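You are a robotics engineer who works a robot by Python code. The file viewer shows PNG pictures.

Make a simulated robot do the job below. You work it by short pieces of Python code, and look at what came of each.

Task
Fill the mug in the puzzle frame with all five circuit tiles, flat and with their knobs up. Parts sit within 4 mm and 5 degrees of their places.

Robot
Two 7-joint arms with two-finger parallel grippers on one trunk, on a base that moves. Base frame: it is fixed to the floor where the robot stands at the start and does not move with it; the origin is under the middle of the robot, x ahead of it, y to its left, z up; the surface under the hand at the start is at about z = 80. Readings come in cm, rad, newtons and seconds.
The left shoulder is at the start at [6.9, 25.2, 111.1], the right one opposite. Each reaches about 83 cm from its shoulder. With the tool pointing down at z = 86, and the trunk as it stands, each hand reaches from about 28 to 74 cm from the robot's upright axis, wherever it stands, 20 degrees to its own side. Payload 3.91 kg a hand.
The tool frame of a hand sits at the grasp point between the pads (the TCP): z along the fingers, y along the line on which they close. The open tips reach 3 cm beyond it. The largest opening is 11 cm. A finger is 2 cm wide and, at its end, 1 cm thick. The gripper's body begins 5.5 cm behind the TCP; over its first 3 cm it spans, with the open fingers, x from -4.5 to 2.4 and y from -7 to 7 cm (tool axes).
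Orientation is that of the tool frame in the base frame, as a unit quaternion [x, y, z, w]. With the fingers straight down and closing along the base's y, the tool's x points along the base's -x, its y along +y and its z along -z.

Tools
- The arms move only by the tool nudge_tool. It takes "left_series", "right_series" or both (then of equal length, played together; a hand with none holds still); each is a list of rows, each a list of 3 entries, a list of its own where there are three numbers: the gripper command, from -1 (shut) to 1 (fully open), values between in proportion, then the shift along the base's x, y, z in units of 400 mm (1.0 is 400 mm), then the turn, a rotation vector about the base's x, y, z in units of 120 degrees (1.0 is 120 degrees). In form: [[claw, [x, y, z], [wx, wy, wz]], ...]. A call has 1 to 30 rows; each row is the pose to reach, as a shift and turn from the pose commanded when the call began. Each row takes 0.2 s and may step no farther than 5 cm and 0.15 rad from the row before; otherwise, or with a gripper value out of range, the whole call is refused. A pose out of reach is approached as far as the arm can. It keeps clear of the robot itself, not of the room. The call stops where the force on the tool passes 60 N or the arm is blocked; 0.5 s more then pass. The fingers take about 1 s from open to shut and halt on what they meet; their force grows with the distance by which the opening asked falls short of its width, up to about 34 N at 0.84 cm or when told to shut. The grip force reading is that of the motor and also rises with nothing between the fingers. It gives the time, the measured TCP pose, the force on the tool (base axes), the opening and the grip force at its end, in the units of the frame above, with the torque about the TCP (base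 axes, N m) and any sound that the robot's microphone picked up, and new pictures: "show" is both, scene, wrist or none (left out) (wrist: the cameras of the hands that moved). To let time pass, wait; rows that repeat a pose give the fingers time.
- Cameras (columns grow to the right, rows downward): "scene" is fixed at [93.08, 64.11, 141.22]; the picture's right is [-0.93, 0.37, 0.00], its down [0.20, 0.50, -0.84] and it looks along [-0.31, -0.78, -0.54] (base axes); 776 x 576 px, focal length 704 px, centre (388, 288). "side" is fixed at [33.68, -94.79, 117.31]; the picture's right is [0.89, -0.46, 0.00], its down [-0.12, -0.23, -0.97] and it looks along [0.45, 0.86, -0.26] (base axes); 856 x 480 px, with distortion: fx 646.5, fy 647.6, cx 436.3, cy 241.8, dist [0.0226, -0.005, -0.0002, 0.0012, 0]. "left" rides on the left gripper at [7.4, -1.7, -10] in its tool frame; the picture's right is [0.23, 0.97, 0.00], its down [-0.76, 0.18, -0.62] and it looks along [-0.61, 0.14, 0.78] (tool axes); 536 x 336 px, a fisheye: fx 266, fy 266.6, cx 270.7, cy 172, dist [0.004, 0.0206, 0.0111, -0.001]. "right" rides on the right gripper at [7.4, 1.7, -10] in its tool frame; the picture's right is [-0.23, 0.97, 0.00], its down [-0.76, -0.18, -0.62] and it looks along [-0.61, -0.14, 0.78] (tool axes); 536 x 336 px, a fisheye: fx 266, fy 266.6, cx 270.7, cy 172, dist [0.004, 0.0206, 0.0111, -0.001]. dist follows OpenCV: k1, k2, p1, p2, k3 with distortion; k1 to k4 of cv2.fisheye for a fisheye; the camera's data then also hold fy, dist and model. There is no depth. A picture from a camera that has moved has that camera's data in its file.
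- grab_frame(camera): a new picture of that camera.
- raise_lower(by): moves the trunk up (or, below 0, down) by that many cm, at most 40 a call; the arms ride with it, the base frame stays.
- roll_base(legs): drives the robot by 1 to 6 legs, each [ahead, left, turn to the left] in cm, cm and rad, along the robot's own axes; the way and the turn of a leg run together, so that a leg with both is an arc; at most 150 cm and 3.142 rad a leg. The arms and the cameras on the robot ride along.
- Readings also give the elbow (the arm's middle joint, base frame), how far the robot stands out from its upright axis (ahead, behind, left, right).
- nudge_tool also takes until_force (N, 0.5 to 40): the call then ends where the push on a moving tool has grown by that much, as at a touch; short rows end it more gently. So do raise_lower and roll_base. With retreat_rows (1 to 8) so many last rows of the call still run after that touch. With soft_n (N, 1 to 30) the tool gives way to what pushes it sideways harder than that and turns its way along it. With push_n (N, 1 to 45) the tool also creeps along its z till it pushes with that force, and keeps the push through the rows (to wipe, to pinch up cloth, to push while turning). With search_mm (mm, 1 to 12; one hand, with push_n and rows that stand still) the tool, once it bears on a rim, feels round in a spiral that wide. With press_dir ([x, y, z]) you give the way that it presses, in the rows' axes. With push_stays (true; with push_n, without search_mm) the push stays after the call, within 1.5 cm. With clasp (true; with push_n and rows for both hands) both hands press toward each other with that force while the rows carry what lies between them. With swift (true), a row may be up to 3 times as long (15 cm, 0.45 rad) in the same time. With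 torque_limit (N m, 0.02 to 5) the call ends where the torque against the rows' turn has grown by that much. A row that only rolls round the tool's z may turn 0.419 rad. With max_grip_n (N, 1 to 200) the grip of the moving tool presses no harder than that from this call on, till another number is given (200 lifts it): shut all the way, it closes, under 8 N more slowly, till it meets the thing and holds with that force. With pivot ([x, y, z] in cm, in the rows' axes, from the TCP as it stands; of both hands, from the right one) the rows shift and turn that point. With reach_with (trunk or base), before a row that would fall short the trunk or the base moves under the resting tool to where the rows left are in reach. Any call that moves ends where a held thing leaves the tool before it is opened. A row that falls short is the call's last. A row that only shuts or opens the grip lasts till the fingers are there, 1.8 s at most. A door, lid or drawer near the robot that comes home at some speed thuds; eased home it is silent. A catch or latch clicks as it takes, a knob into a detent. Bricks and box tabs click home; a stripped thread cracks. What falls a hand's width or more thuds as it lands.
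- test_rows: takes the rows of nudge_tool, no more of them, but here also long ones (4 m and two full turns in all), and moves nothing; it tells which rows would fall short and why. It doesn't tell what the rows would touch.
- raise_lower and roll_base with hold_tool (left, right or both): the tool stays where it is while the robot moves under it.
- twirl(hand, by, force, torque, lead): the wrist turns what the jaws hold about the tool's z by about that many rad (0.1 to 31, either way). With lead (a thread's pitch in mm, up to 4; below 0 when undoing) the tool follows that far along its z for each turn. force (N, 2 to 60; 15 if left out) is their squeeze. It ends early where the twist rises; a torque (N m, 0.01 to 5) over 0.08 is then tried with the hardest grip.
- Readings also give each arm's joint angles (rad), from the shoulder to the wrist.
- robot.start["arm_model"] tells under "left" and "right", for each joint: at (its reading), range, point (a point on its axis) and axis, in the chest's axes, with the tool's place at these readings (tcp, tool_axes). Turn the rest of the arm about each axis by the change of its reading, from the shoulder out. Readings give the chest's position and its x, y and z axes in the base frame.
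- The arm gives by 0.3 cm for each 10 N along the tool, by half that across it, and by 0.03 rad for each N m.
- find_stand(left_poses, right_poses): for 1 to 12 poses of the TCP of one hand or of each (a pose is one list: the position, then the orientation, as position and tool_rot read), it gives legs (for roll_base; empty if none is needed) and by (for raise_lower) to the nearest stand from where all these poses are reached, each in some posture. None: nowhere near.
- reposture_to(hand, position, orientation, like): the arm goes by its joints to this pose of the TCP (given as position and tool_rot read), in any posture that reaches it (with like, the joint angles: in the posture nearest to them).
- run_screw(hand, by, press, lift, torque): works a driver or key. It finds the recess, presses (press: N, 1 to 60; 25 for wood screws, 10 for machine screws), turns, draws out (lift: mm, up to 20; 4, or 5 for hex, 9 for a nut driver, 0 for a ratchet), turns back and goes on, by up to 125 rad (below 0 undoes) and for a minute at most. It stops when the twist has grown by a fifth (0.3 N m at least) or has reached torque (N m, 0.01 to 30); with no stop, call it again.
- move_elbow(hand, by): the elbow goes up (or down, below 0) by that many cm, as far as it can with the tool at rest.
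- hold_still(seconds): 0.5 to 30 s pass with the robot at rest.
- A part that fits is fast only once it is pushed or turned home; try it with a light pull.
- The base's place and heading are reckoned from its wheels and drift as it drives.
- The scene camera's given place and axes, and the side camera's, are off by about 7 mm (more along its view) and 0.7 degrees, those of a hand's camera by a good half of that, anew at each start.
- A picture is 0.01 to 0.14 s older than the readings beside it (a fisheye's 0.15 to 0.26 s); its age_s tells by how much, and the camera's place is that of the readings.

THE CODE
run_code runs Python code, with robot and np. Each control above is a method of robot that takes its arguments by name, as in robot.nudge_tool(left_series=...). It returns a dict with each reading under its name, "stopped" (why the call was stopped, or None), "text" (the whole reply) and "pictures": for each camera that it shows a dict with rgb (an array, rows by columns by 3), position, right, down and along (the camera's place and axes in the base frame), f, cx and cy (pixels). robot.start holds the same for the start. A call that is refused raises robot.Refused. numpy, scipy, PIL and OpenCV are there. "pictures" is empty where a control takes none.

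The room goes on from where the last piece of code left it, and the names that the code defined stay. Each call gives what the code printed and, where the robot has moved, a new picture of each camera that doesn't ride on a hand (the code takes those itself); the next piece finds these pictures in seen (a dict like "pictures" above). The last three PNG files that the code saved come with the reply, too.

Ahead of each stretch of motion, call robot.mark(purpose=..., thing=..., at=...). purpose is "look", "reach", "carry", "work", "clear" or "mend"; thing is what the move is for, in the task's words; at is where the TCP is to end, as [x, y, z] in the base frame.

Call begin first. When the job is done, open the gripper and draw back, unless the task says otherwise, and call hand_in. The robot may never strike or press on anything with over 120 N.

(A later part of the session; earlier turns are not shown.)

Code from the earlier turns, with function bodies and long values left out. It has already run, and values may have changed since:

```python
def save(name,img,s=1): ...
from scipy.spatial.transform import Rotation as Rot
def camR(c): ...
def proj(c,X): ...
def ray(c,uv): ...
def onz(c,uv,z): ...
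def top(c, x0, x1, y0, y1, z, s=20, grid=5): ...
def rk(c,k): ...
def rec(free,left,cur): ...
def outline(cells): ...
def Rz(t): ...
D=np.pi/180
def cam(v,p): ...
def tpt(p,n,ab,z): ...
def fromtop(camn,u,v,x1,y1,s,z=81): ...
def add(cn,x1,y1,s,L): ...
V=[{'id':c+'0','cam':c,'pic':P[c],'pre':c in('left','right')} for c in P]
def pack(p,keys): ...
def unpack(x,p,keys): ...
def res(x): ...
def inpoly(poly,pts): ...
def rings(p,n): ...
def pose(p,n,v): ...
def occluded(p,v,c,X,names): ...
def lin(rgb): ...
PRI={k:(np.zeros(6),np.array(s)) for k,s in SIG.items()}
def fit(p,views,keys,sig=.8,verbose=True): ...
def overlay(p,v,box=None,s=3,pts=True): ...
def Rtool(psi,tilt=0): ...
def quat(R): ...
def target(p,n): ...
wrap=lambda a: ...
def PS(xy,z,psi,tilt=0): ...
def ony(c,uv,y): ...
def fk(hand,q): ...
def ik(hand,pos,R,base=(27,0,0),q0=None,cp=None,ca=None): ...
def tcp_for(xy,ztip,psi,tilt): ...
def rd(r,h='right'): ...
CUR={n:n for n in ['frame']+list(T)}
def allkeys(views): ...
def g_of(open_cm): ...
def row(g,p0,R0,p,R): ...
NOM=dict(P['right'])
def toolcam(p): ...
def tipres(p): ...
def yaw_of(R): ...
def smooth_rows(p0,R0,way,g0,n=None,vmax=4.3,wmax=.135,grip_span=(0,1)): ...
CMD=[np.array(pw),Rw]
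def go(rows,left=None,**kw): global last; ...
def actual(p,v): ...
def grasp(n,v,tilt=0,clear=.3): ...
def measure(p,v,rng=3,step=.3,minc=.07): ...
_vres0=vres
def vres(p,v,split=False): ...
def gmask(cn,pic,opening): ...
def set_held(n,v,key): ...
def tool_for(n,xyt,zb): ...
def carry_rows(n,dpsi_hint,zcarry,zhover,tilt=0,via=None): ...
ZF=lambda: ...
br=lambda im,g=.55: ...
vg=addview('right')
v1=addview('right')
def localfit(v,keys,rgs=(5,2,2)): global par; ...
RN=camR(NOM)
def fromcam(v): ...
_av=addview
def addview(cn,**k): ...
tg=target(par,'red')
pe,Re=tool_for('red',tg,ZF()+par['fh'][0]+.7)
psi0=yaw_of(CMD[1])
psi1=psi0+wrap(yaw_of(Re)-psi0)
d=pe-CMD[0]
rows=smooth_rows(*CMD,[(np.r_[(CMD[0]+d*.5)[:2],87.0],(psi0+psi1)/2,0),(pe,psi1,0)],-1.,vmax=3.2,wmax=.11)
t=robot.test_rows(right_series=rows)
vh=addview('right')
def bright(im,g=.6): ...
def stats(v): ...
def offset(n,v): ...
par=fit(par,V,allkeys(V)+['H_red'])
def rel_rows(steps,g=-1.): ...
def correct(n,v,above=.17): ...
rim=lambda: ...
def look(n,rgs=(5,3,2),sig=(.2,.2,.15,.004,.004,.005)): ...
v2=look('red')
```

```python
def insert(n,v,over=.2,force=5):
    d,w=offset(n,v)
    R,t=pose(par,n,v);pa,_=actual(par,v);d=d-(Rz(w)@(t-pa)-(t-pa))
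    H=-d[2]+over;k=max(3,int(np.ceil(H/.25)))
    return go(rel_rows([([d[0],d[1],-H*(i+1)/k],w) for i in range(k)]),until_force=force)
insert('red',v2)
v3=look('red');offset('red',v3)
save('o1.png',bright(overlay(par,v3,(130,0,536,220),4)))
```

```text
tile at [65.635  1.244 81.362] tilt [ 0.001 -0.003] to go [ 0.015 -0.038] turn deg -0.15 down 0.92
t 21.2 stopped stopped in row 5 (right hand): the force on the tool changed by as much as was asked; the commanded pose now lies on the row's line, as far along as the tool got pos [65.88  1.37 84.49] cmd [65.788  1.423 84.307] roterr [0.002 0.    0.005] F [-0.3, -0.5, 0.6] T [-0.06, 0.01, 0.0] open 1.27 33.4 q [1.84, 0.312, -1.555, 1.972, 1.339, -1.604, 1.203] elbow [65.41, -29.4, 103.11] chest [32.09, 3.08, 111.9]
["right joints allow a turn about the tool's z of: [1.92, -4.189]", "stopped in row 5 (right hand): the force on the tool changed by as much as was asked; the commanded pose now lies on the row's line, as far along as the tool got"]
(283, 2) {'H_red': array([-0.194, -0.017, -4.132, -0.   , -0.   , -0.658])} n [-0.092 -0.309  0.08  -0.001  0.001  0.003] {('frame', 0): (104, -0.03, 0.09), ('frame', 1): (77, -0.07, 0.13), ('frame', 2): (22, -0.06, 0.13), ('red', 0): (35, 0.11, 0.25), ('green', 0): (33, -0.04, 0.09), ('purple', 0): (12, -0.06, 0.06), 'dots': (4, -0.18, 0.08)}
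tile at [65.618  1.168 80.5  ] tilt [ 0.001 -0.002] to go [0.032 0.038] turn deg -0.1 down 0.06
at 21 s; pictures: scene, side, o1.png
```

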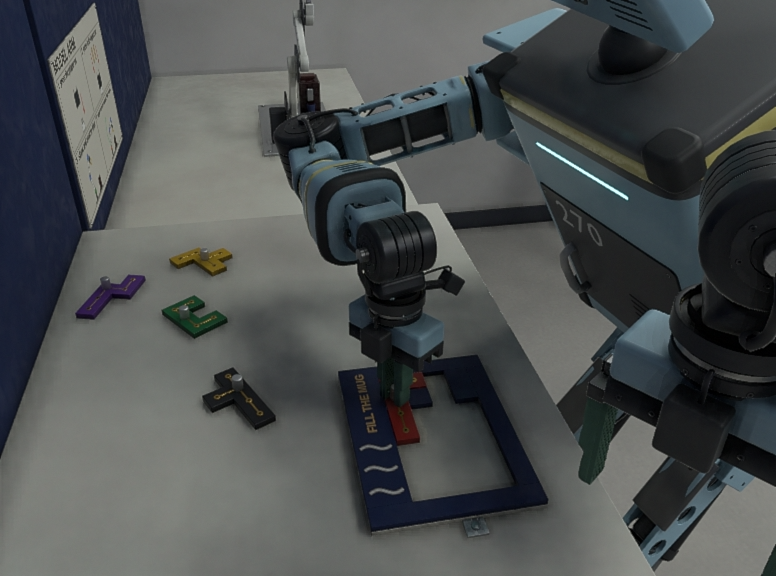

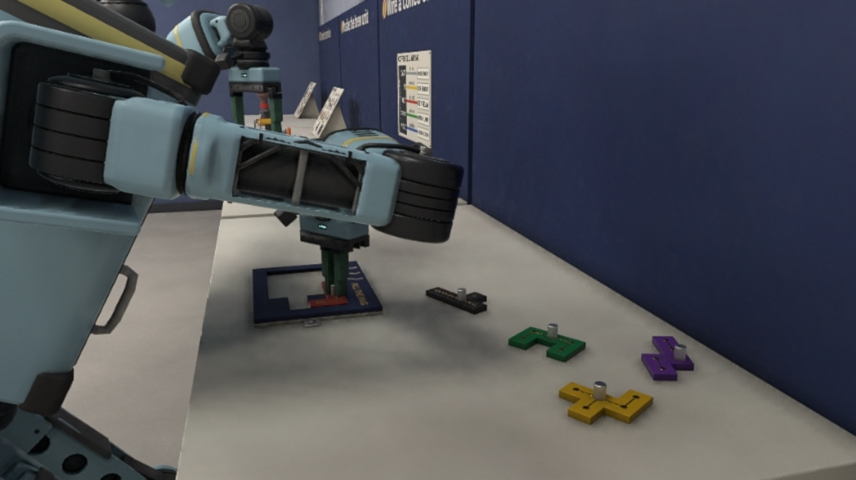

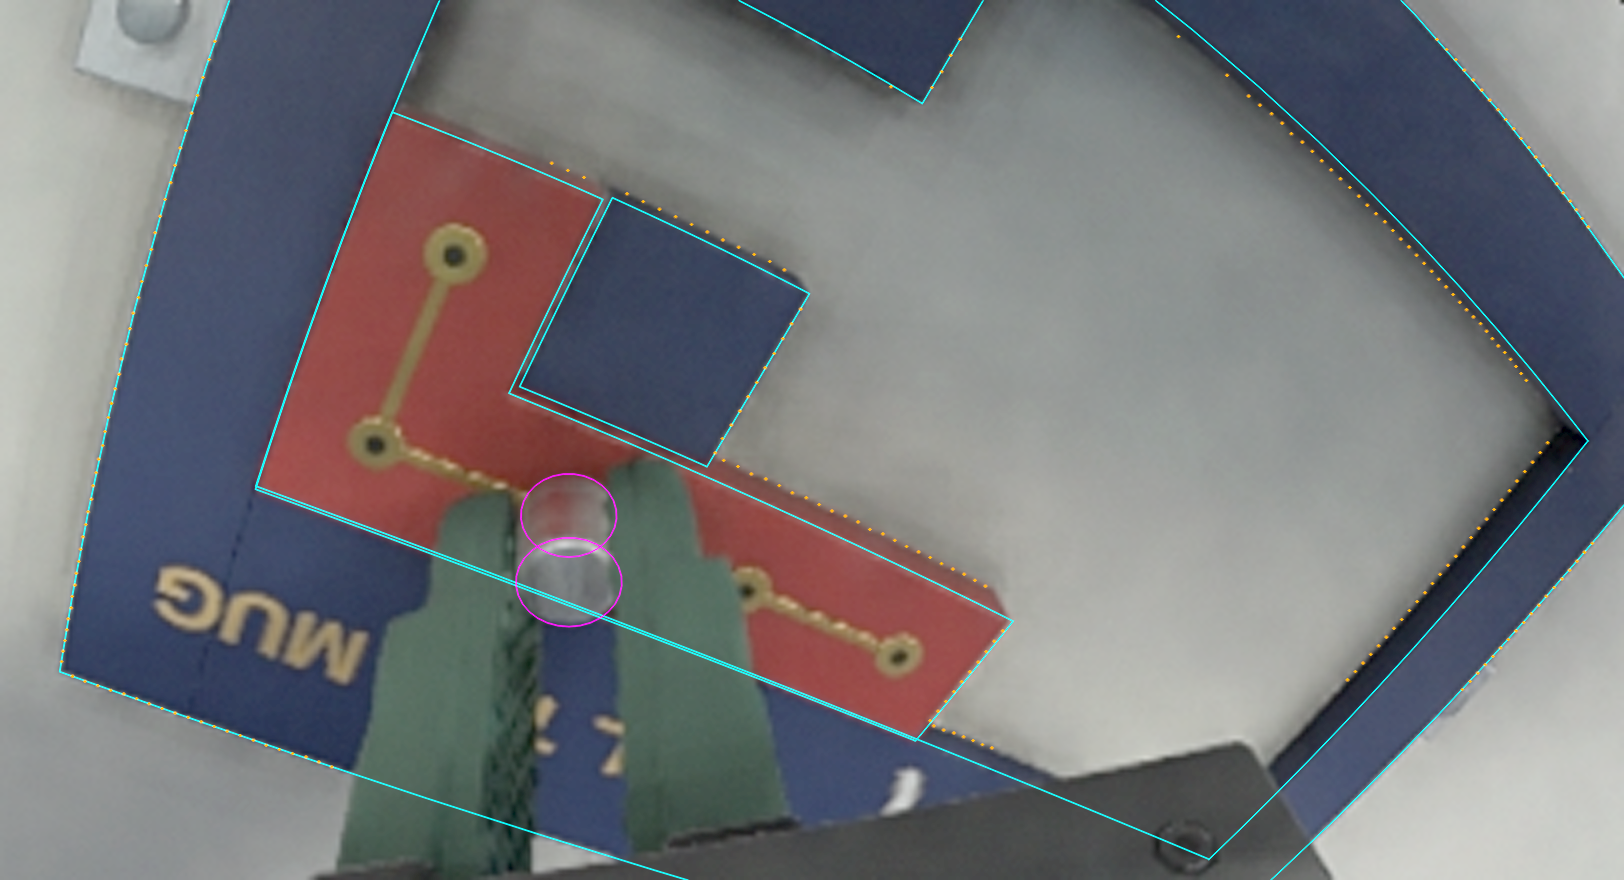

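```python
def seat(n,v):
    R,t=pose(par,n,v);par['S_'+n]=np.r_[t[:2],np.arctan2(R[1,0],R[0,0])];CUR[n]='S_'+n
def hover_for(n,psi,tilt,above=1.4):
    Rg=Rtool(psi,tilt);tip=np.r_[par[n][:2],par['zt'][0]+par['h'][0]+par['kh'][0]+above]
    return tip-Rg[:,2]*3
def leave_rows(n,psi,tilt,ztip=86.):
    p0,R0=CMD;psi0=yaw_of(R0);t0=np.arcsin(np.clip((Rz(-psi0)@R0)[0,2],-1,1));dpsi=wrap(psi-psi0) if abs(psi-psi0)<np.pi else psi-psi0
    pe=hover_for(n,psi,tilt);d=pe-p0;L=np.linalg.norm(d[:2]);zc=ztip+3
    way=[(p0+[0,0,2.3],psi0,t0),(np.r_[(p0+d*min(.2,5/L))[:2],zc],psi0+dpsi*.1,t0+(tilt-t0)*.1),(np.r_[(pe-d*min(.2,6/L))[:2],zc],psi0+dpsi*.92,t0+(tilt-t0)*.95),(pe,psi0+dpsi,tilt)]
    return smooth_rows(p0,R0,way,(g_of(2.6),g_of(3.2)),grip_span=(.3,.5)),pe
seat('red',v3)
rows,pe=leave_rows('purple',-14*D,16*D)
print(len(rows),pe)
p0,R0=CMD;tgp=target(par,'purple')
chk=[row(0,p0,R0,pe,Rtool(-14*D,16*D)),row(0,p0,R0,pe-[0,0,3],Rtool(-14*D,16*D)),row(0,p0,R0,pe+[0,0,2],Rtool(-14*D,16*D))]
for f in (.25,.5,.75,1):
    Rr=Rtool((-14+198.5*f)*D,16*D);chk.append(row(0,p0,R0,np.r_[par['purple'][:2]*(1-f)+f*tgp[:2],85.5]-Rr[:,2]*3,Rr))
chk.append(row(0,p0,R0,np.r_[tgp[:2],81.8]-Rr[:,2]*3,Rr))
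print(robot.test_rows(right_series=chk)['text'])
print(robot.test_rows(right_series=rows)['text'])
print(np.array([np.r_[np.array(r[1])*40+CMD[0],np.array(r[2])*120] for r in rows]).round(1))
```

```text
16 [ 96.79  -40.977  86.84 ]
every row is in reach
every row is in reach
[[ 65.9   1.4  86.2  -0.   -0.   -0. ]
 [ 67.4  -0.7  88.6   0.3  -0.7  -2.1]
 [ 69.6  -3.8  89.    0.8  -1.9  -5.1]
 [ 71.9  -6.9  89.    1.2  -3.1  -8.3]
 [ 74.2 -10.   89.    1.6  -4.5 -11.5]
 [ 76.4 -13.1  89.    1.9  -5.9 -14.8]
 [ 78.7 -16.2  89.    2.2  -7.4 -18. ]
 [ 81.  -19.3  89.    2.4  -8.8 -21.2]
 [ 83.2 -22.4  89.    2.4 -10.3 -24.4]
 [ 85.5 -25.5  89.    2.4 -11.6 -27.4]
 [ 87.8 -28.6  89.    2.4 -12.9 -30.3]
 [ 90.  -31.7  89.    2.2 -14.  -33.1]
 [ 92.3 -34.8  89.    2.  -15.  -35.6]
 [ 94.5 -37.9  88.6   1.8 -15.7 -37.8]
 [ 96.1 -40.   87.4   1.7 -16.1 -39.2]
 [ 96.8 -41.   86.8   1.6 -16.2 -39.8]]
at 21 s; pictures: scene, side
```

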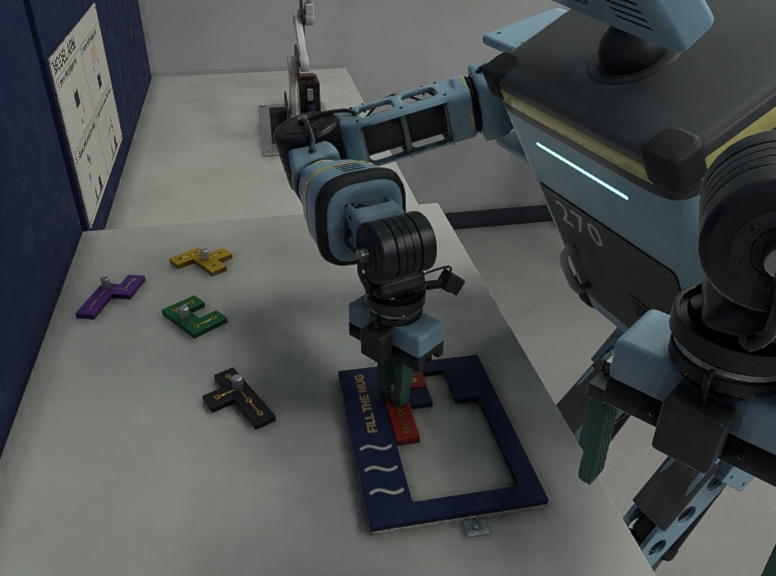

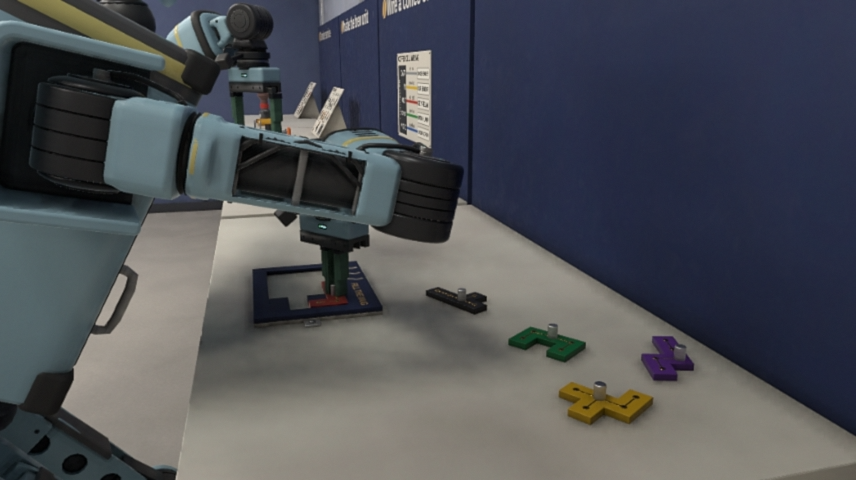

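```python
def release(n):
    robot.mark(purpose="clear",thing=n+" circuit tile",at=[float(CMD[0][0]),float(CMD[0][1]),float(CMD[0][2]+3)])
    g=g_of(2.5)
    go([[g,[0,0,0],[0,0,0]]]+[[g,[0,0,z/40],[0,0,0]] for z in (.8,2.2,3.0)])
    return addview('right')
def reach_rows(n,psi,tilt,ztip=86.):
    p0,R0=CMD;psi0=yaw_of(R0);t0=np.arcsin(np.clip((Rz(-psi0)@R0)[0,2],-1,1));dpsi=wrap(psi-psi0)
    pe=hover_for(n,psi,tilt);d=pe-p0;L=np.linalg.norm(d[:2]);zc=ztip+3
    way=[(np.r_[(p0+d*min(.25,6/L))[:2],zc],psi0+dpsi*.15,t0+(tilt-t0)*.15),(np.r_[(pe-d*min(.25,6/L))[:2],zc],psi0+dpsi*.88,t0+(tilt-t0)*.92),(pe,psi0+dpsi,tilt)]
    return smooth_rows(p0,R0,way,(g_of(2.5),g_of(3.2)),grip_span=(.1,.3)),pe
vrel=release('red')
rows,pe=reach_rows('purple',-14*D,16*D)
robot.mark(purpose="reach",thing="purple circuit tile",at=[float(pe[0]),float(pe[1]),84.1])
go(rows)
vp=addview('right')
for w in (vrel,vp): PRI['n_'+w['id']]=(np.zeros(6),np.array([.2,.2,.15,.004,.004,.005]))
par['n_'+vrel['id']]=par['n_'+v3['id']].copy()
localfit(vrel,['S_red']);print('red off',par['S_red']-target(par,'red'))
localfit(vp,[],(8,4,2))
save('o1.png',bright(overlay(par,vrel,(130,0,536,220),3)));save('o2.png',bright(overlay(par,vp,None,3)))
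```

```text
t 22.7 stopped None pos [65.83  1.47 87.66] cmd [65.88  1.37 87.49] roterr [0. 0. 0.] F [0.1, 0.7, 0.4] T [-0.04, 0.01, -0.01] open 2.46 0.1 q [1.881, 0.309, -1.506, 1.986, 1.401, -1.648, 1.211] elbow [65.89, -29.36, 104.61] chest [32.09, 3.08, 111.9]
["right joints allow a turn about the tool's z of: [1.92, -4.189]"]
t 26.1 stopped None pos [ 96.76 -41.11  86.99] cmd [ 96.79  -40.977  86.84 ] roterr [ 0.002  0.    -0.   ] F [0.1, 0.7, 0.5] T [-0.02, -0.05, -0.04] open 3.22 0.0 q [1.892, 0.7, -1.353, 0.859, 1.292, -1.292, 0.408] elbow [60.71, -41.09, 106.38] chest [32.16, 3.15, 111.79]
["right joints allow a turn about the tool's z of: [2.618, -3.316]"]
(428, 3) {'S_red': array([65.642,  1.176, -0.201])} n [-0.068 -0.238 -0.07   0.001  0.001  0.002] {('frame', 0): (151, -0.02, 0.08), ('frame', 1): (113, -0.08, 0.2), ('frame', 2): (22, -0.05, 0.11), ('red', 0): (41, 0.01, 0.17), ('black', 0): (26, -0.04, 0.14), ('green', 0): (47, 0.0, 0.13), ('purple', 0): (28, -0.09, 0.07), 'dots': (6, -0.12, 0.16)}
red off [-0.008 -0.03   0.003]
(121, 2) {} n [-0.097  0.183  0.034 -0.001  0.002  0.008] {('yellow', 0): (11, -0.08, 0.58), ('purple', 0): (110, -0.01, 0.15), 'dots': (4, -0.17, 0.18)}
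at 26 s; pictures: scene, side, o1.png, o2.png
```

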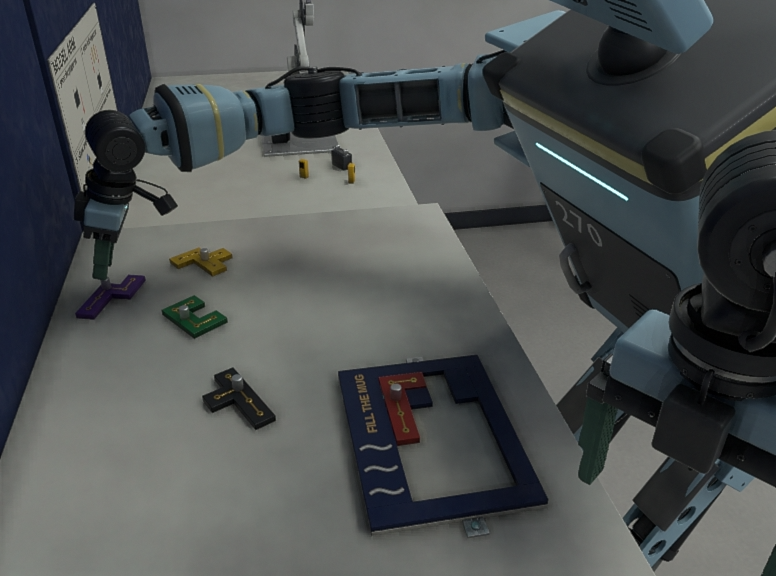

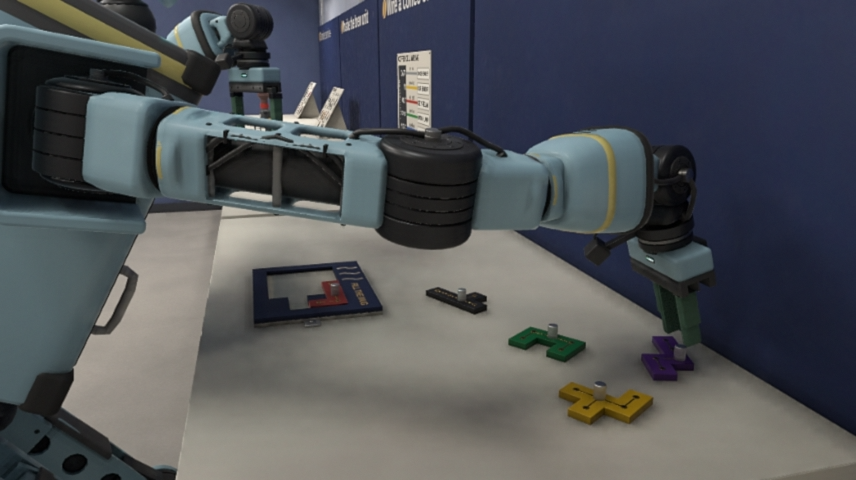

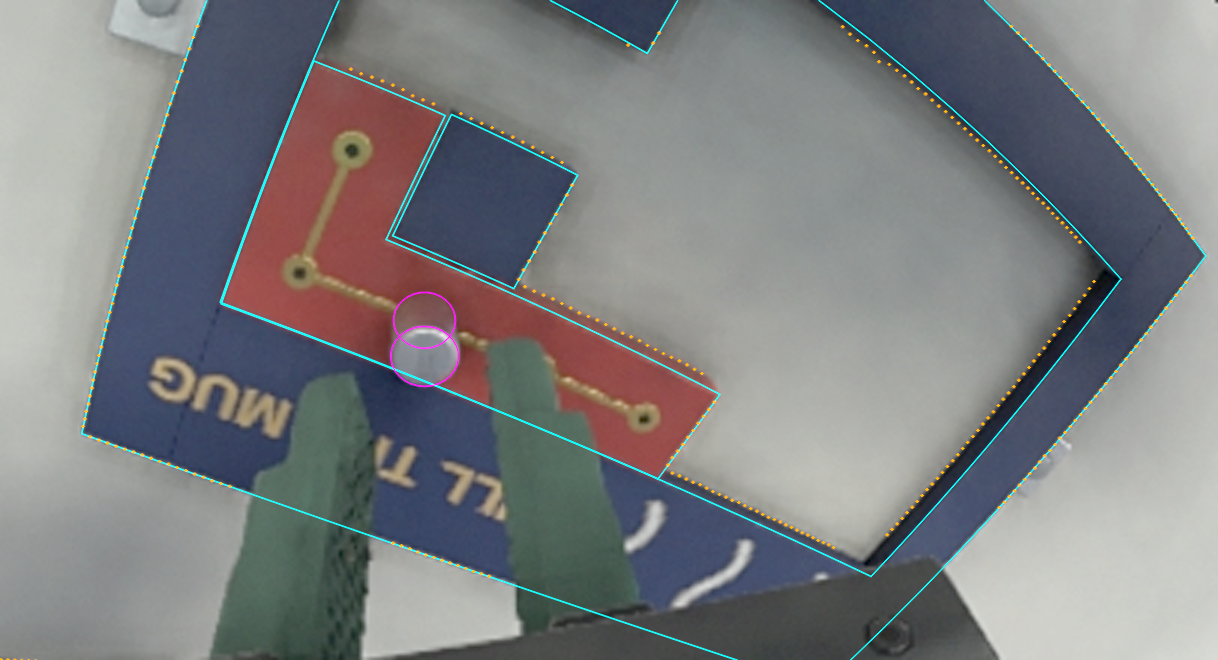

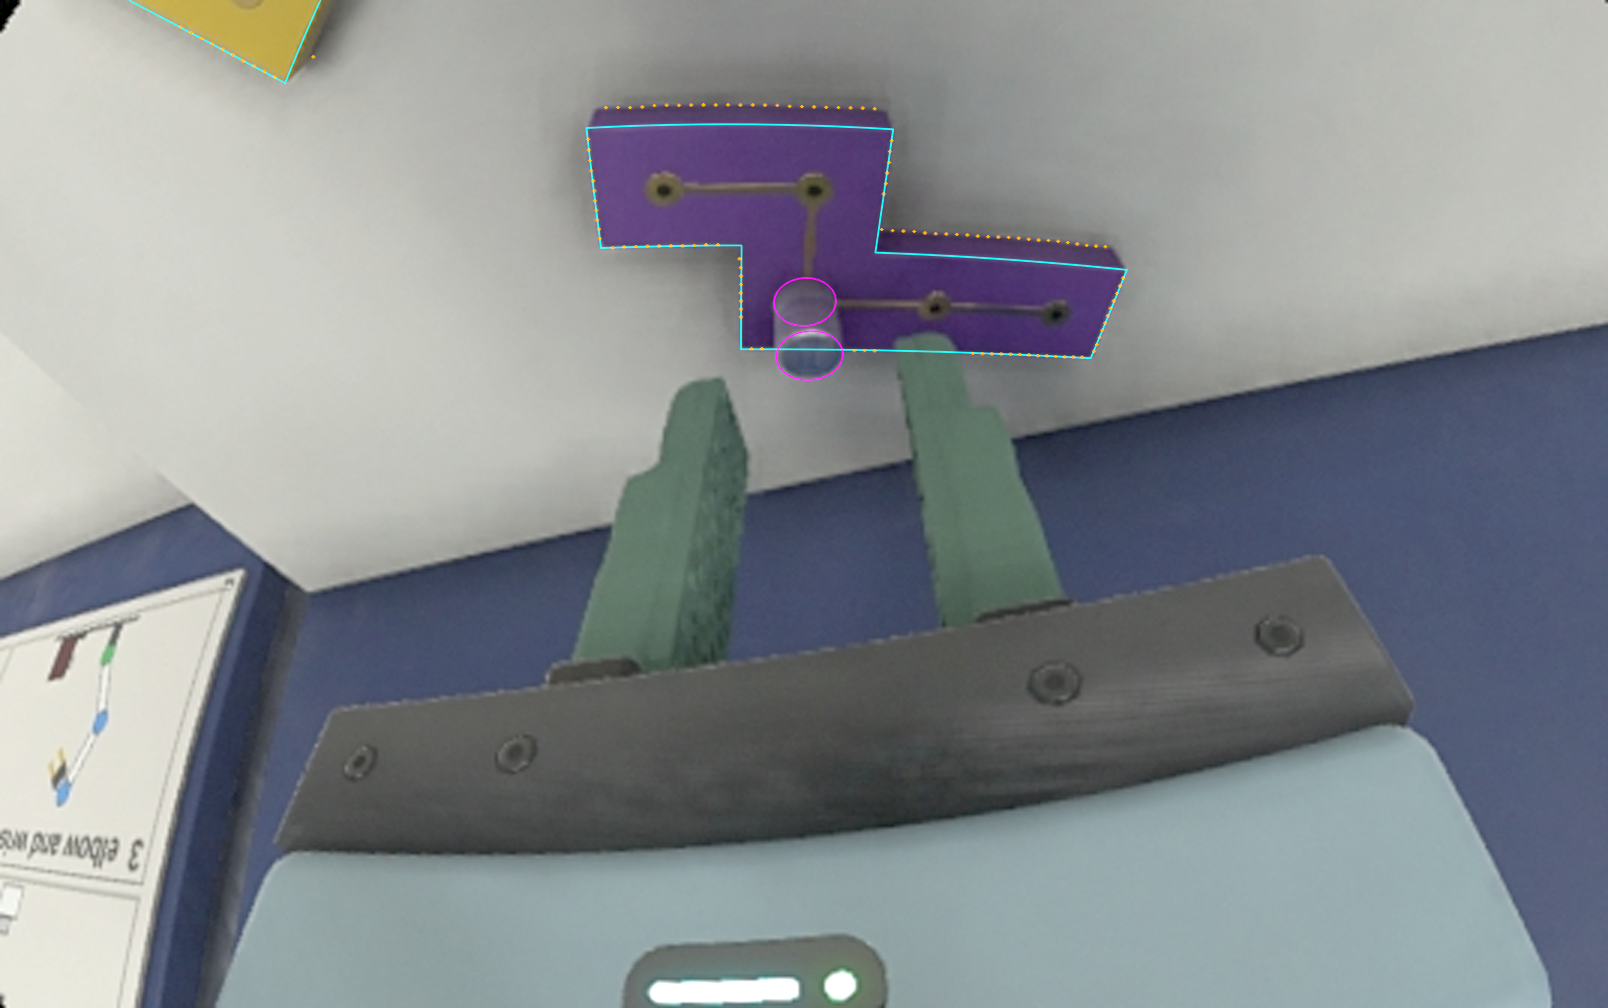

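```python
def do_grasp(n,v,tilt=0,clear=.1):
    global par
    rows,goal=grasp(n,v,tilt,clear)
    robot.mark(purpose="reach",thing=n+" circuit tile",at=[float(a) for a in goal])
    go(rows)
    k=n+'_g';par[k]=par[n].copy();CUR[n]=k
    vg=addview('right');PRI['n_'+vg['id']]=(par['n_'+v['id']].copy(),np.array([.1,.1,.15,.003,.003,.003]));par['n_'+vg['id']]=par['n_'+v['id']].copy()
    localfit(vg,[k],(6,3,2));print('moved',par[k]-par[n])
    set_held(n,vg,k);PRI['H_'+n]=(par['H_'+n].copy(),np.array([.05,.05,.02,.003,.003,.02]));CUR[n]='H_'+n
    return vg
vg=do_grasp('purple',vp,16*D,.1)
save('o1.png',bright(overlay(par,vg,(130,0,436,220),4)))
```

```text
grasp goal [ 96.988 -41.027  84.015] shift [ 0.391 -0.25  -3.015]
t 27.7 stopped None pos [ 97.01 -41.18  84.14] cmd [ 97.181 -41.227  83.825] roterr [-0.001 -0.006 -0.001] F [0.6, -1.0, 5.0] T [-0.03, 0.03, -0.01] open 1.28 34.3 q [1.852, 0.663, -1.379, 0.782, 1.307, -1.218, 0.377] elbow [61.32, -40.1, 105.46] chest [32.12, 3.21, 112.13]
["right joints allow a turn about the tool's z of: [2.618, -3.316]"]
(127, 2) {'purple_g': array([ 97.388, -41.196,  -2.122])} n [-0.156  0.08   0.047 -0.001  0.002  0.009] {('yellow', 0): (19, -0.06, 0.45), ('purple', 0): (108, -0.01, 0.2), 'dots': (4, -0.28, 0.33)}
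moved [-0.204 -0.018 -0.025]
held [-0.727 -0.044 -4.269  0.     0.283 -1.885]
at 28 s; pictures: scene, side, o1.png
```

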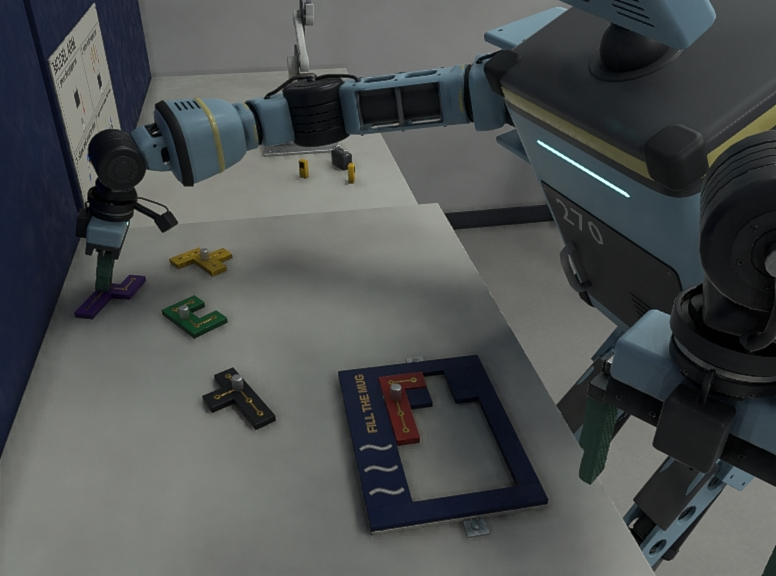

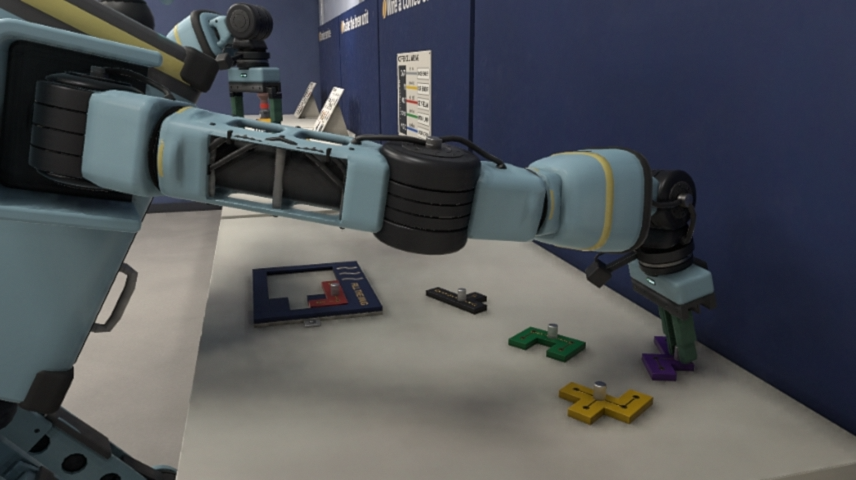

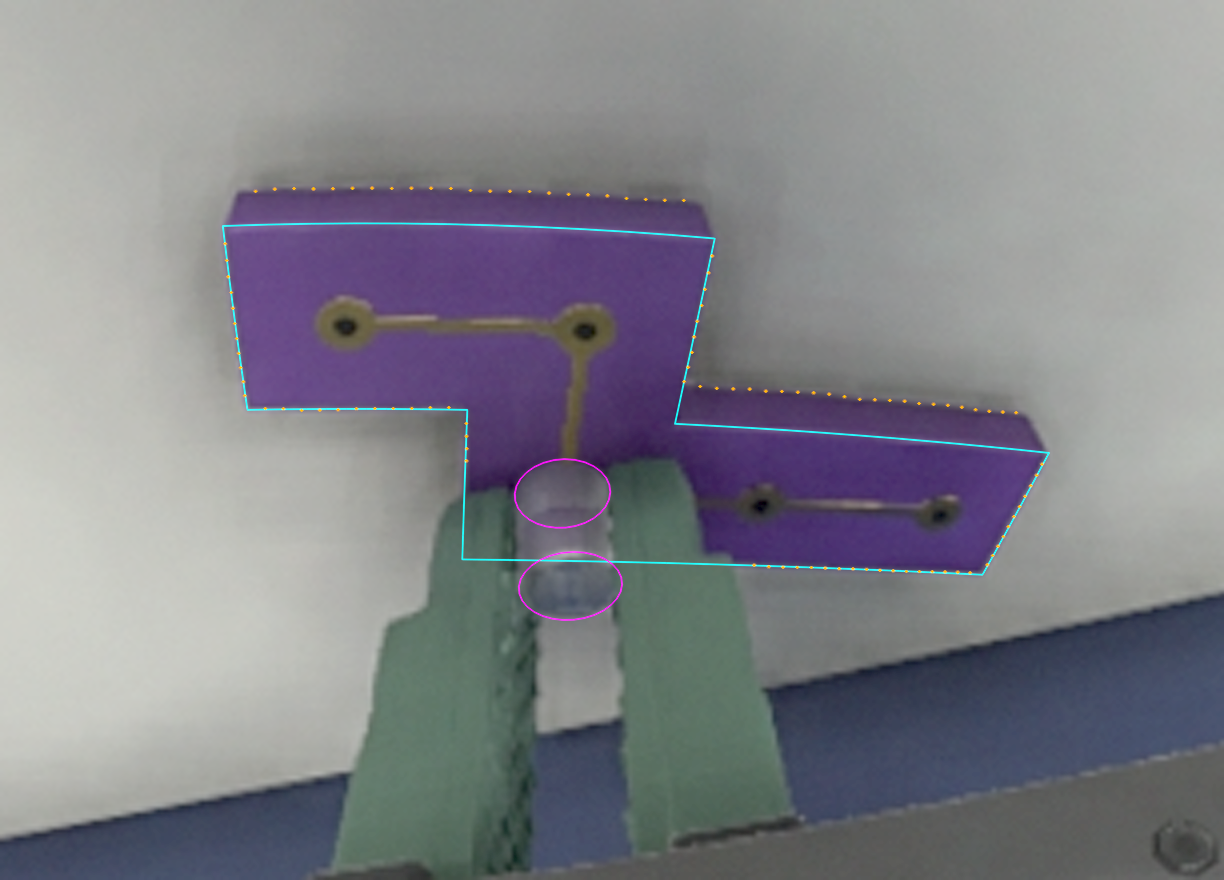

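```python
def carry_rows(n,dpsi_hint,zb,tilt=0,zend=None,vmax=3.4,wmax=.12,pre=(.35,1.1)):
    tg=target(par,n);zend=zb if zend is None else zend
    pe,Re=tool_for(n,tg,zend)
    p0,R0=CMD;psi0=yaw_of(R0);dpsi=dpsi_hint+wrap(yaw_of(Re)-psi0-dpsi_hint)
    ps=p0+[0,0,pre[-1]];d=pe-ps;L=np.linalg.norm(d[:2]);zc=pe[2]+zb-zend
    way=[(np.r_[(ps+d*min(.2,4/L))[:2],zc-.5],psi0+dpsi*.07,tilt),(np.r_[(ps+d*.5)[:2],zc],psi0+dpsi*.5,tilt)]
    if zend<zb: way+=[(np.r_[(pe-d*min(.1,1.2/L))[:2],zc-.3],psi0+dpsi*.98,tilt)]
    way+=[(pe,psi0+dpsi,tilt)]
    rr=smooth_rows(ps,R0,way,-1.,vmax=vmax,wmax=wmax)
    for r_ in rr: r_[1][2]+=pre[-1]/40
    return [[-1.,[0.,0.,z/40],[0.,0.,0.]] for z in pre]+rr,pe
def show(rows):
    A=np.array([np.r_[np.array(r[1])*40+CMD[0],0] for r in rows]);Rs=[Rot.from_rotvec(np.array(r[2])*120*D) for r in rows]
    A[:,3]=np.unwrap([yaw_of(R.as_matrix()@CMD[1]) for R in Rs])/D
    print(len(rows),A.round(1).tolist(),'max turn',max((b*a.inv()).magnitude() for a,b in zip(Rs,Rs[1:])))
rows,pe=carry_rows('purple',200*D,84.2,16*D,wmax=.142)
show(rows)
t=robot.test_rows(right_series=rows);print(t['text'])
assert 'every row is in reach' in t['text'] and len(rows)<=30
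robot.mark(purpose="carry",thing="purple circuit tile",at=[float(pe[0]),float(pe[1]),float(pe[2]-3.7)])
go(rows)
vh=look('purple',(9,5,2,2),sig=(.3,.3,.2,.004,.004,.006));offset('purple',vh)
save('o1.png',bright(overlay(par,vh,None,3)))
```

```text
29 [[97.2, -41.2, 84.2, -14.0], [97.2, -41.2, 84.9, -14.0], [96.6, -40.4, 85.9, -10.5], [95.2, -38.7, 87.8, -2.6], [93.8, -36.9, 88.1, 5.2], [92.4, -35.1, 88.2, 13.0], [91.0, -33.3, 88.3, 20.9], [89.5, -31.4, 88.3, 28.7], [88.1, -29.6, 88.4, 36.6], [86.7, -27.7, 88.4, 44.4], [85.2, -25.9, 88.4, 52.2], [83.8, -24.1, 88.5, 60.1], [82.4, -22.2, 88.5, 67.9], [80.9, -20.4, 88.5, 75.8], [79.5, -18.5, 88.5, 83.6], [78.1, -16.7, 88.5, 91.4], [76.6, -14.9, 88.5, 99.3], [75.2, -13.0, 88.5, 107.1], [73.8, -11.2, 88.5, 115.0], [72.4, -9.4, 88.5, 122.8], [71.0, -7.6, 88.5, 130.6], [69.5, -5.7, 88.5, 138.5], [68.1, -3.9, 88.5, 146.3], [66.7, -2.1, 88.5, 154.2], [65.3, -0.3, 88.5, 162.0], [63.9, 1.5, 88.5, 169.8], [62.4, 3.4, 88.5, 177.7], [61.4, 4.7, 88.5, 183.6], [60.9, 5.4, 88.5, 186.3]] max turn 0.1368262276412577
right hand would fall short: row 26, 27, 28, 29 (row 26: the arm would meet the robot's body; short by 0.7 cm and 1.798 rad; another posture of the arm reaches the last pose; with reach_with the robot looks for a place from which the rows are in reach)
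Traceback (most recent call last):
  File "code32", line 20, in <module>
    assert 'every row is in reach' in t['text'] and len(rows)<=30
           ^^^^^^^^^^^^^^^^^^^^^^^^^^^^^^^^^^^^^^^^^^^^^^^^^^^^^^
AssertionError
at 28 s; pictures: scene, side
```

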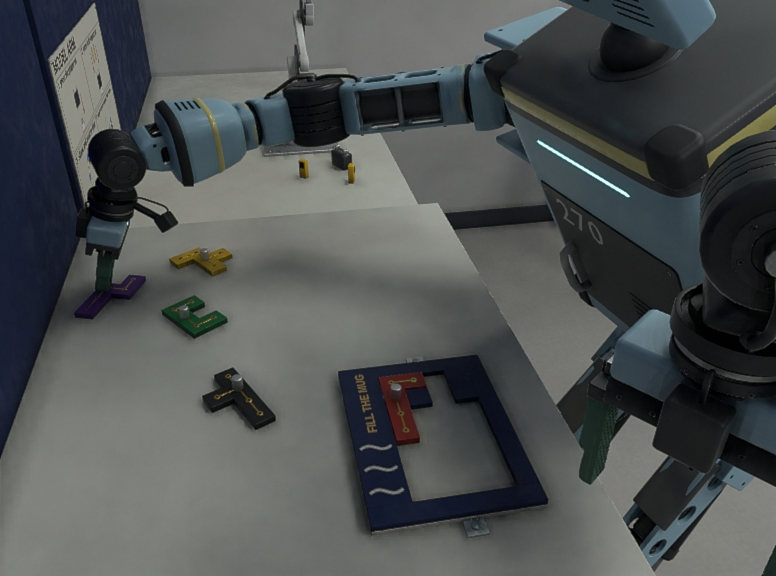

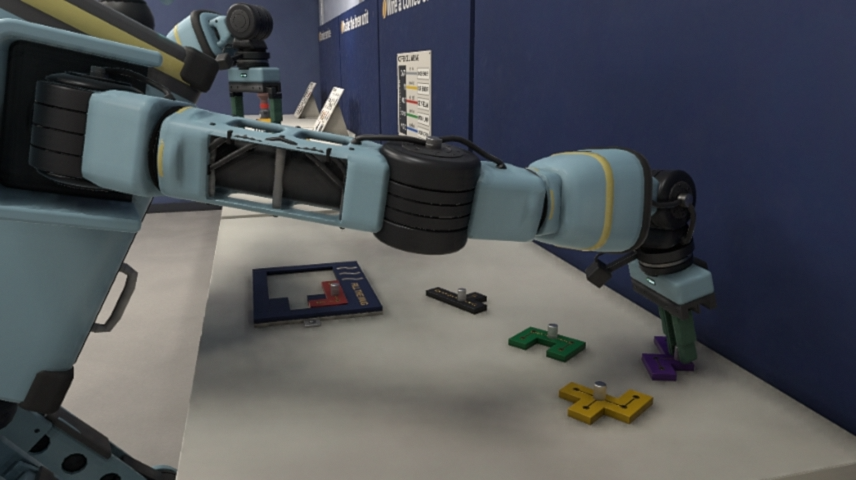

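```python
def unwrap_rows(rows):
    prev=np.zeros(3)
    for r_ in rows:
        w=np.array(r_[2])*120*D;a=np.linalg.norm(w)
        if a>1:
            w2=w/a*(a-2*np.pi)
            if np.linalg.norm(w2-prev)<np.linalg.norm(w-prev): w=w2
        r_[2]=[float(x) for x in w/(120*D)];prev=w
    return rows
rows=unwrap_rows(rows);print([round(r_[2][2],2) for r_ in rows])
t=robot.test_rows(right_series=rows);print(t['text'])
assert 'every row is in reach' in t['text'] and len(rows)<=30
robot.mark(purpose="carry",thing="purple circuit tile",at=[float(pe[0]),float(pe[1]),float(pe[2]-3.7)])
go(rows)
vh=look('purple',(9,5,2,2),sig=(.3,.3,.2,.004,.004,.006));offset('purple',vh)
save('o1.png',bright(overlay(par,vh,None,3)))
```

```text
[0.0, 0.0, 0.03, 0.09, 0.16, 0.23, 0.29, 0.36, 0.42, 0.49, 0.55, 0.62, 0.68, 0.75, 0.81, 0.88, 0.94, 1.01, 1.07, 1.14, 1.21, 1.27, 1.34, 1.4, 1.47, 1.53, 1.6, 1.65, 1.67]
every row is in reach
t 34.0 stopped None pos [60.85  5.43 88.69] cmd [60.889  5.362 88.502] roterr [ 0.003  0.002 -0.003] F [-0.7, -0.3, 0.0] T [0.03, 0.04, -0.04] open 1.27 33.7 q [1.881, 0.171, -1.497, 1.866, 1.677, -1.658, -1.543] elbow [66.34, -24.53, 104.65] chest [32.0, 3.03, 111.85]
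["right joints allow a turn about the tool's z of: [5.061, -1.396]"]
(343, 5) {'H_purple': array([-0.729, -0.034, -4.269, -0.001,  0.284, -1.887])} n [ 0.293 -0.147 -0.056 -0.003 -0.001  0.001] {('frame', 0): (160, -0.02, 0.19), ('frame', 1): (97, -0.03, 0.15), ('frame', 2): (8, -0.08, 0.25), ('red', 0): (33, -0.05, 0.25), ('purple', 0): (45, 0.08, 0.28), 'dots': (10, -0.56, 0.37)}
tile at [60.58   5.271 84.254] tilt [-0.001 -0.   ] to go [-0.187  0.08 ] turn deg 0.26 down 3.82
at 34 s; pictures: scene, side, o1.png
```

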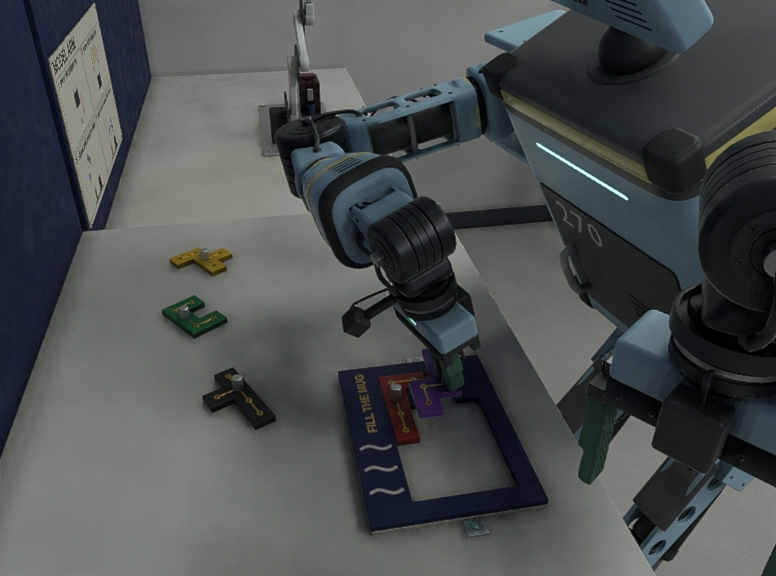

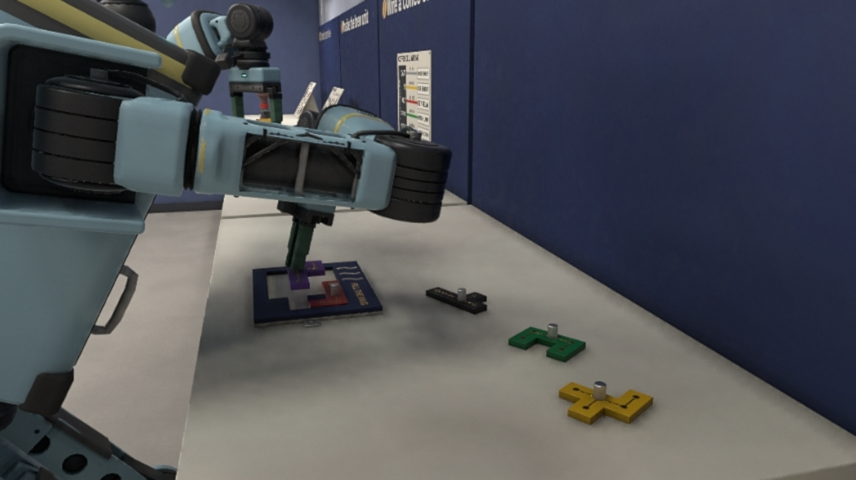

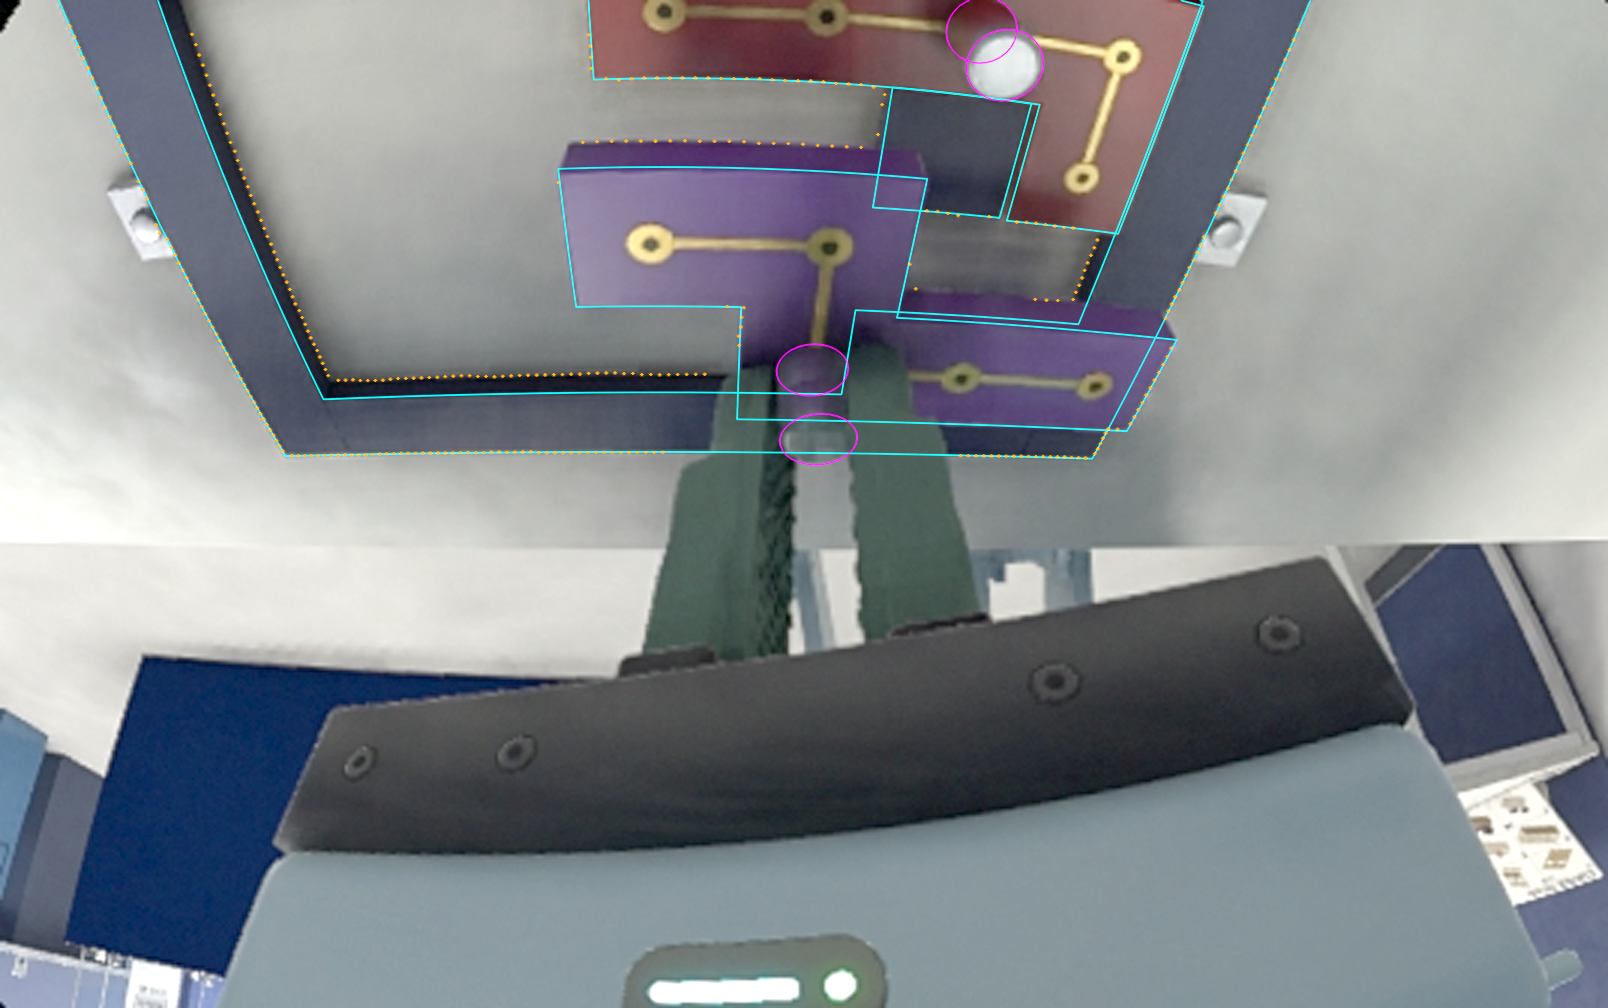

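```python
import time
par['ph']=np.array([.03]);PRI['ph']=(np.array([.03]),np.array([.05]))
def vres(p,v,split=False):
    r=_vres0(p,v,True);c=cam(v,p);dd=[]
    for n,ab,uv in v.get('dots',[]):
        R,t=pose(p,n,v);dd+=list(proj(c,R@np.r_[ab*p['pitch'][0],p['h'][0]+p['ph'][0]]+t)-uv)
    if dd: r['dots']=np.array(dd)
    if split: return r
    if dd: r['dots']=np.tile(r['dots'],4)
    return np.concatenate(list(r.values())) if r else np.zeros(0)
for k in PRI:
    if k.startswith('n_right'): PRI[k]=(np.zeros(6),np.array([.15,.15,.1,.003,.003,.004]))
t0=time.time()
VV=[w for w in V if w['id'] not in ('scene7','side8','right12')]
print([w['id'] for w in VV])
par=fit(par,VV,allkeys(VV)+['ph','H_red','S_red','purple_g','H_purple']);print(time.time()-t0)
print(stats(vh),vres(par,vh,True)['dots'],par['n_'+vh['id']]);offset('purple',vh)
for w in VV:
    if w['cam']=='right' and 'tcp' in w: print(w['id'],w['tcp'],par['n_'+w['id']])
```

```text
['scene0', 'side0', 'left0', 'right0', 'right1', 'left2', 'right3', 'right4', 'right5', 'right6', 'right9', 'right11', 'right13', 'right14', 'right15', 'right16', 'right17']
mad {'scene0': (632, 0.09), 'side0': (500, 0.1), 'left0': (368, 0.16), 'right0': (180, 0.13), 'right1': (321, 0.12), 'left2': (239, 0.19), 'right3': (231, 0.13), 'right4': (156, 0.11), 'right5': (138, 0.12), 'right6': (167, 0.1), 'right9': (122, 0.13), 'right11': (375, 0.1), 'right13': (299, 0.09), 'right14': (452, 0.09), 'right15': (137, 0.15), 'right16': (143, 0.15), 'right17': (383, 0.14)}
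zt [79.863] +- [0.042]
h [0.899] +- [0.015]
pitch [2.998] +- [0.005]
gap [0.065] +- [0.006]
fz0 [0.582] +- [0.023]
fh [0.725] +- [0.018]
fgap [0.009] +- [0.009]
igap [0.013] +- [0.008]
fout [12.994 12.985  8.498 10.988] +- [0.028 0.024 0.017 0.023]
frame [62.496  8.168 -1.776] +- [0.065 0.062 0.002]
red [ 62.996 -35.13   -1.427] +- [0.057 0.054 0.002]
black [83.648 -8.87  -1.33 ] +- [0.06  0.058 0.004]
green [ 87.412 -27.895  -1.169] +- [0.062 0.058 0.005]
yellow [ 81.426 -44.336  -1.216] +- [0.07  0.064 0.005]
purple [ 97.616 -41.103  -2.101] +- [0.08  0.075 0.003]
c_scene [-0.054 -0.248  0.498 -0.006 -0.015 -0.005] +- [0.198 0.126 0.191 0.001 0.002 0.001]
c_side [ 0.149  0.273 -0.271  0.001 -0.002 -0.   ] +- [0.169 0.108 0.131 0.001 0.002 0.001]
c_left [ 0.35   0.01  -0.097 -0.004  0.001  0.003] +- [0.092 0.116 0.087 0.002 0.002 0.001]
c_right [-0.053  0.074 -0.514  0.004  0.001  0.001] +- [0.025 0.029 0.032 0.001 0.001 0.001]
b_scene [-0.164] +- [0.048]
b_side [-0.096] +- [0.053]
b_left [-0.22] +- [0.044]
b_right [-0.015] +- [0.049]
pad [0.974 2.967] +- [0.016 0.035]
red_g [ 62.979 -35.088  -1.427] +- [0.091 0.089 0.004]
red2 [ 63.543 -28.237  -1.372] +- [0.088 0.099 0.004]
red_g2 [ 63.604 -28.128  -1.386] +- [0.151 0.152 0.005]
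drift [ 0.277  0.104 -0.    -0.    -0.     0.001] +- [0.087 0.124 0.041 0.    0.    0.001]
ph [0.074] +- [0.014]
H_red [-0.194 -0.022 -4.135 -0.001 -0.    -0.659] +- [0.022 0.017 0.018 0.003 0.003 0.002]
S_red [65.657  1.353 -0.204] +- [0.059 0.057 0.003]
purple_g [ 97.44  -41.231  -2.133] +- [0.085 0.086 0.004]
H_purple [-0.727 -0.033 -4.265  0.     0.283 -1.886] +- [0.022 0.018 0.019 0.003 0.003 0.004]
74.13257169723511
{('frame', 0): (160, -0.01, 0.2), ('frame', 1): (97, -0.0, 0.16), ('frame', 2): (8, -0.04, 0.25), ('red', 0): (33, -0.02, 0.24), ('purple', 0): (45, 0.01, 0.27), 'dots': (10, -0.16, 0.15)} [-0.084 -0.335 -0.07  -0.173 -0.266 -0.204 -0.04  -0.221  0.137 -0.392] [ 0.301  0.025 -0.069 -0.002 -0.001 -0.001]
tile at [60.586  5.449 84.246] tilt [-0.001 -0.001] to go [-0.168  0.089] turn deg 0.26 down 3.8
right1 [ 66.625 -27.37  109.796] [-0.191 -0.034  0.071 -0.002 -0.001 -0.   ]
right3 [ 64.274 -32.84   97.02 ] [ 0.085  0.006 -0.104  0.004 -0.001 -0.003]
right4 [ 63.137 -35.101  86.981] [ 0.011  0.173  0.014 -0.001  0.002  0.001]
right5 [ 63.049 -35.187  84.078] [ 0.043  0.024 -0.019  0.    -0.     0.   ]
right6 [ 63.804 -25.453  88.449] [-0.015  0.066 -0.112  0.001  0.     0.001]
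right9 [ 63.774 -28.245  83.94 ] [ 0.    -0.     0.049 -0.    -0.001 -0.   ]
right11 [65.896  1.328 85.916] [-0.029 -0.049  0.079 -0.001 -0.     0.003]
right13 [65.882  1.569 84.552] [-0.065 -0.125  0.06  -0.002 -0.     0.001]
right14 [65.944  1.557 87.592] [-0.041 -0.052 -0.083 -0.     0.001  0.001]
right15 [ 96.695 -40.96   86.996] [-0.056  0.25   0.012 -0.     0.002  0.005]
right16 [ 97.074 -41.118  84.112] [-0.082  0.039  0.01   0.    -0.    -0.001]
right17 [60.777  5.439 88.613] [ 0.301  0.025 -0.069 -0.002 -0.001 -0.001]
at 34 s; pictures: none, as the robot has not moved
```

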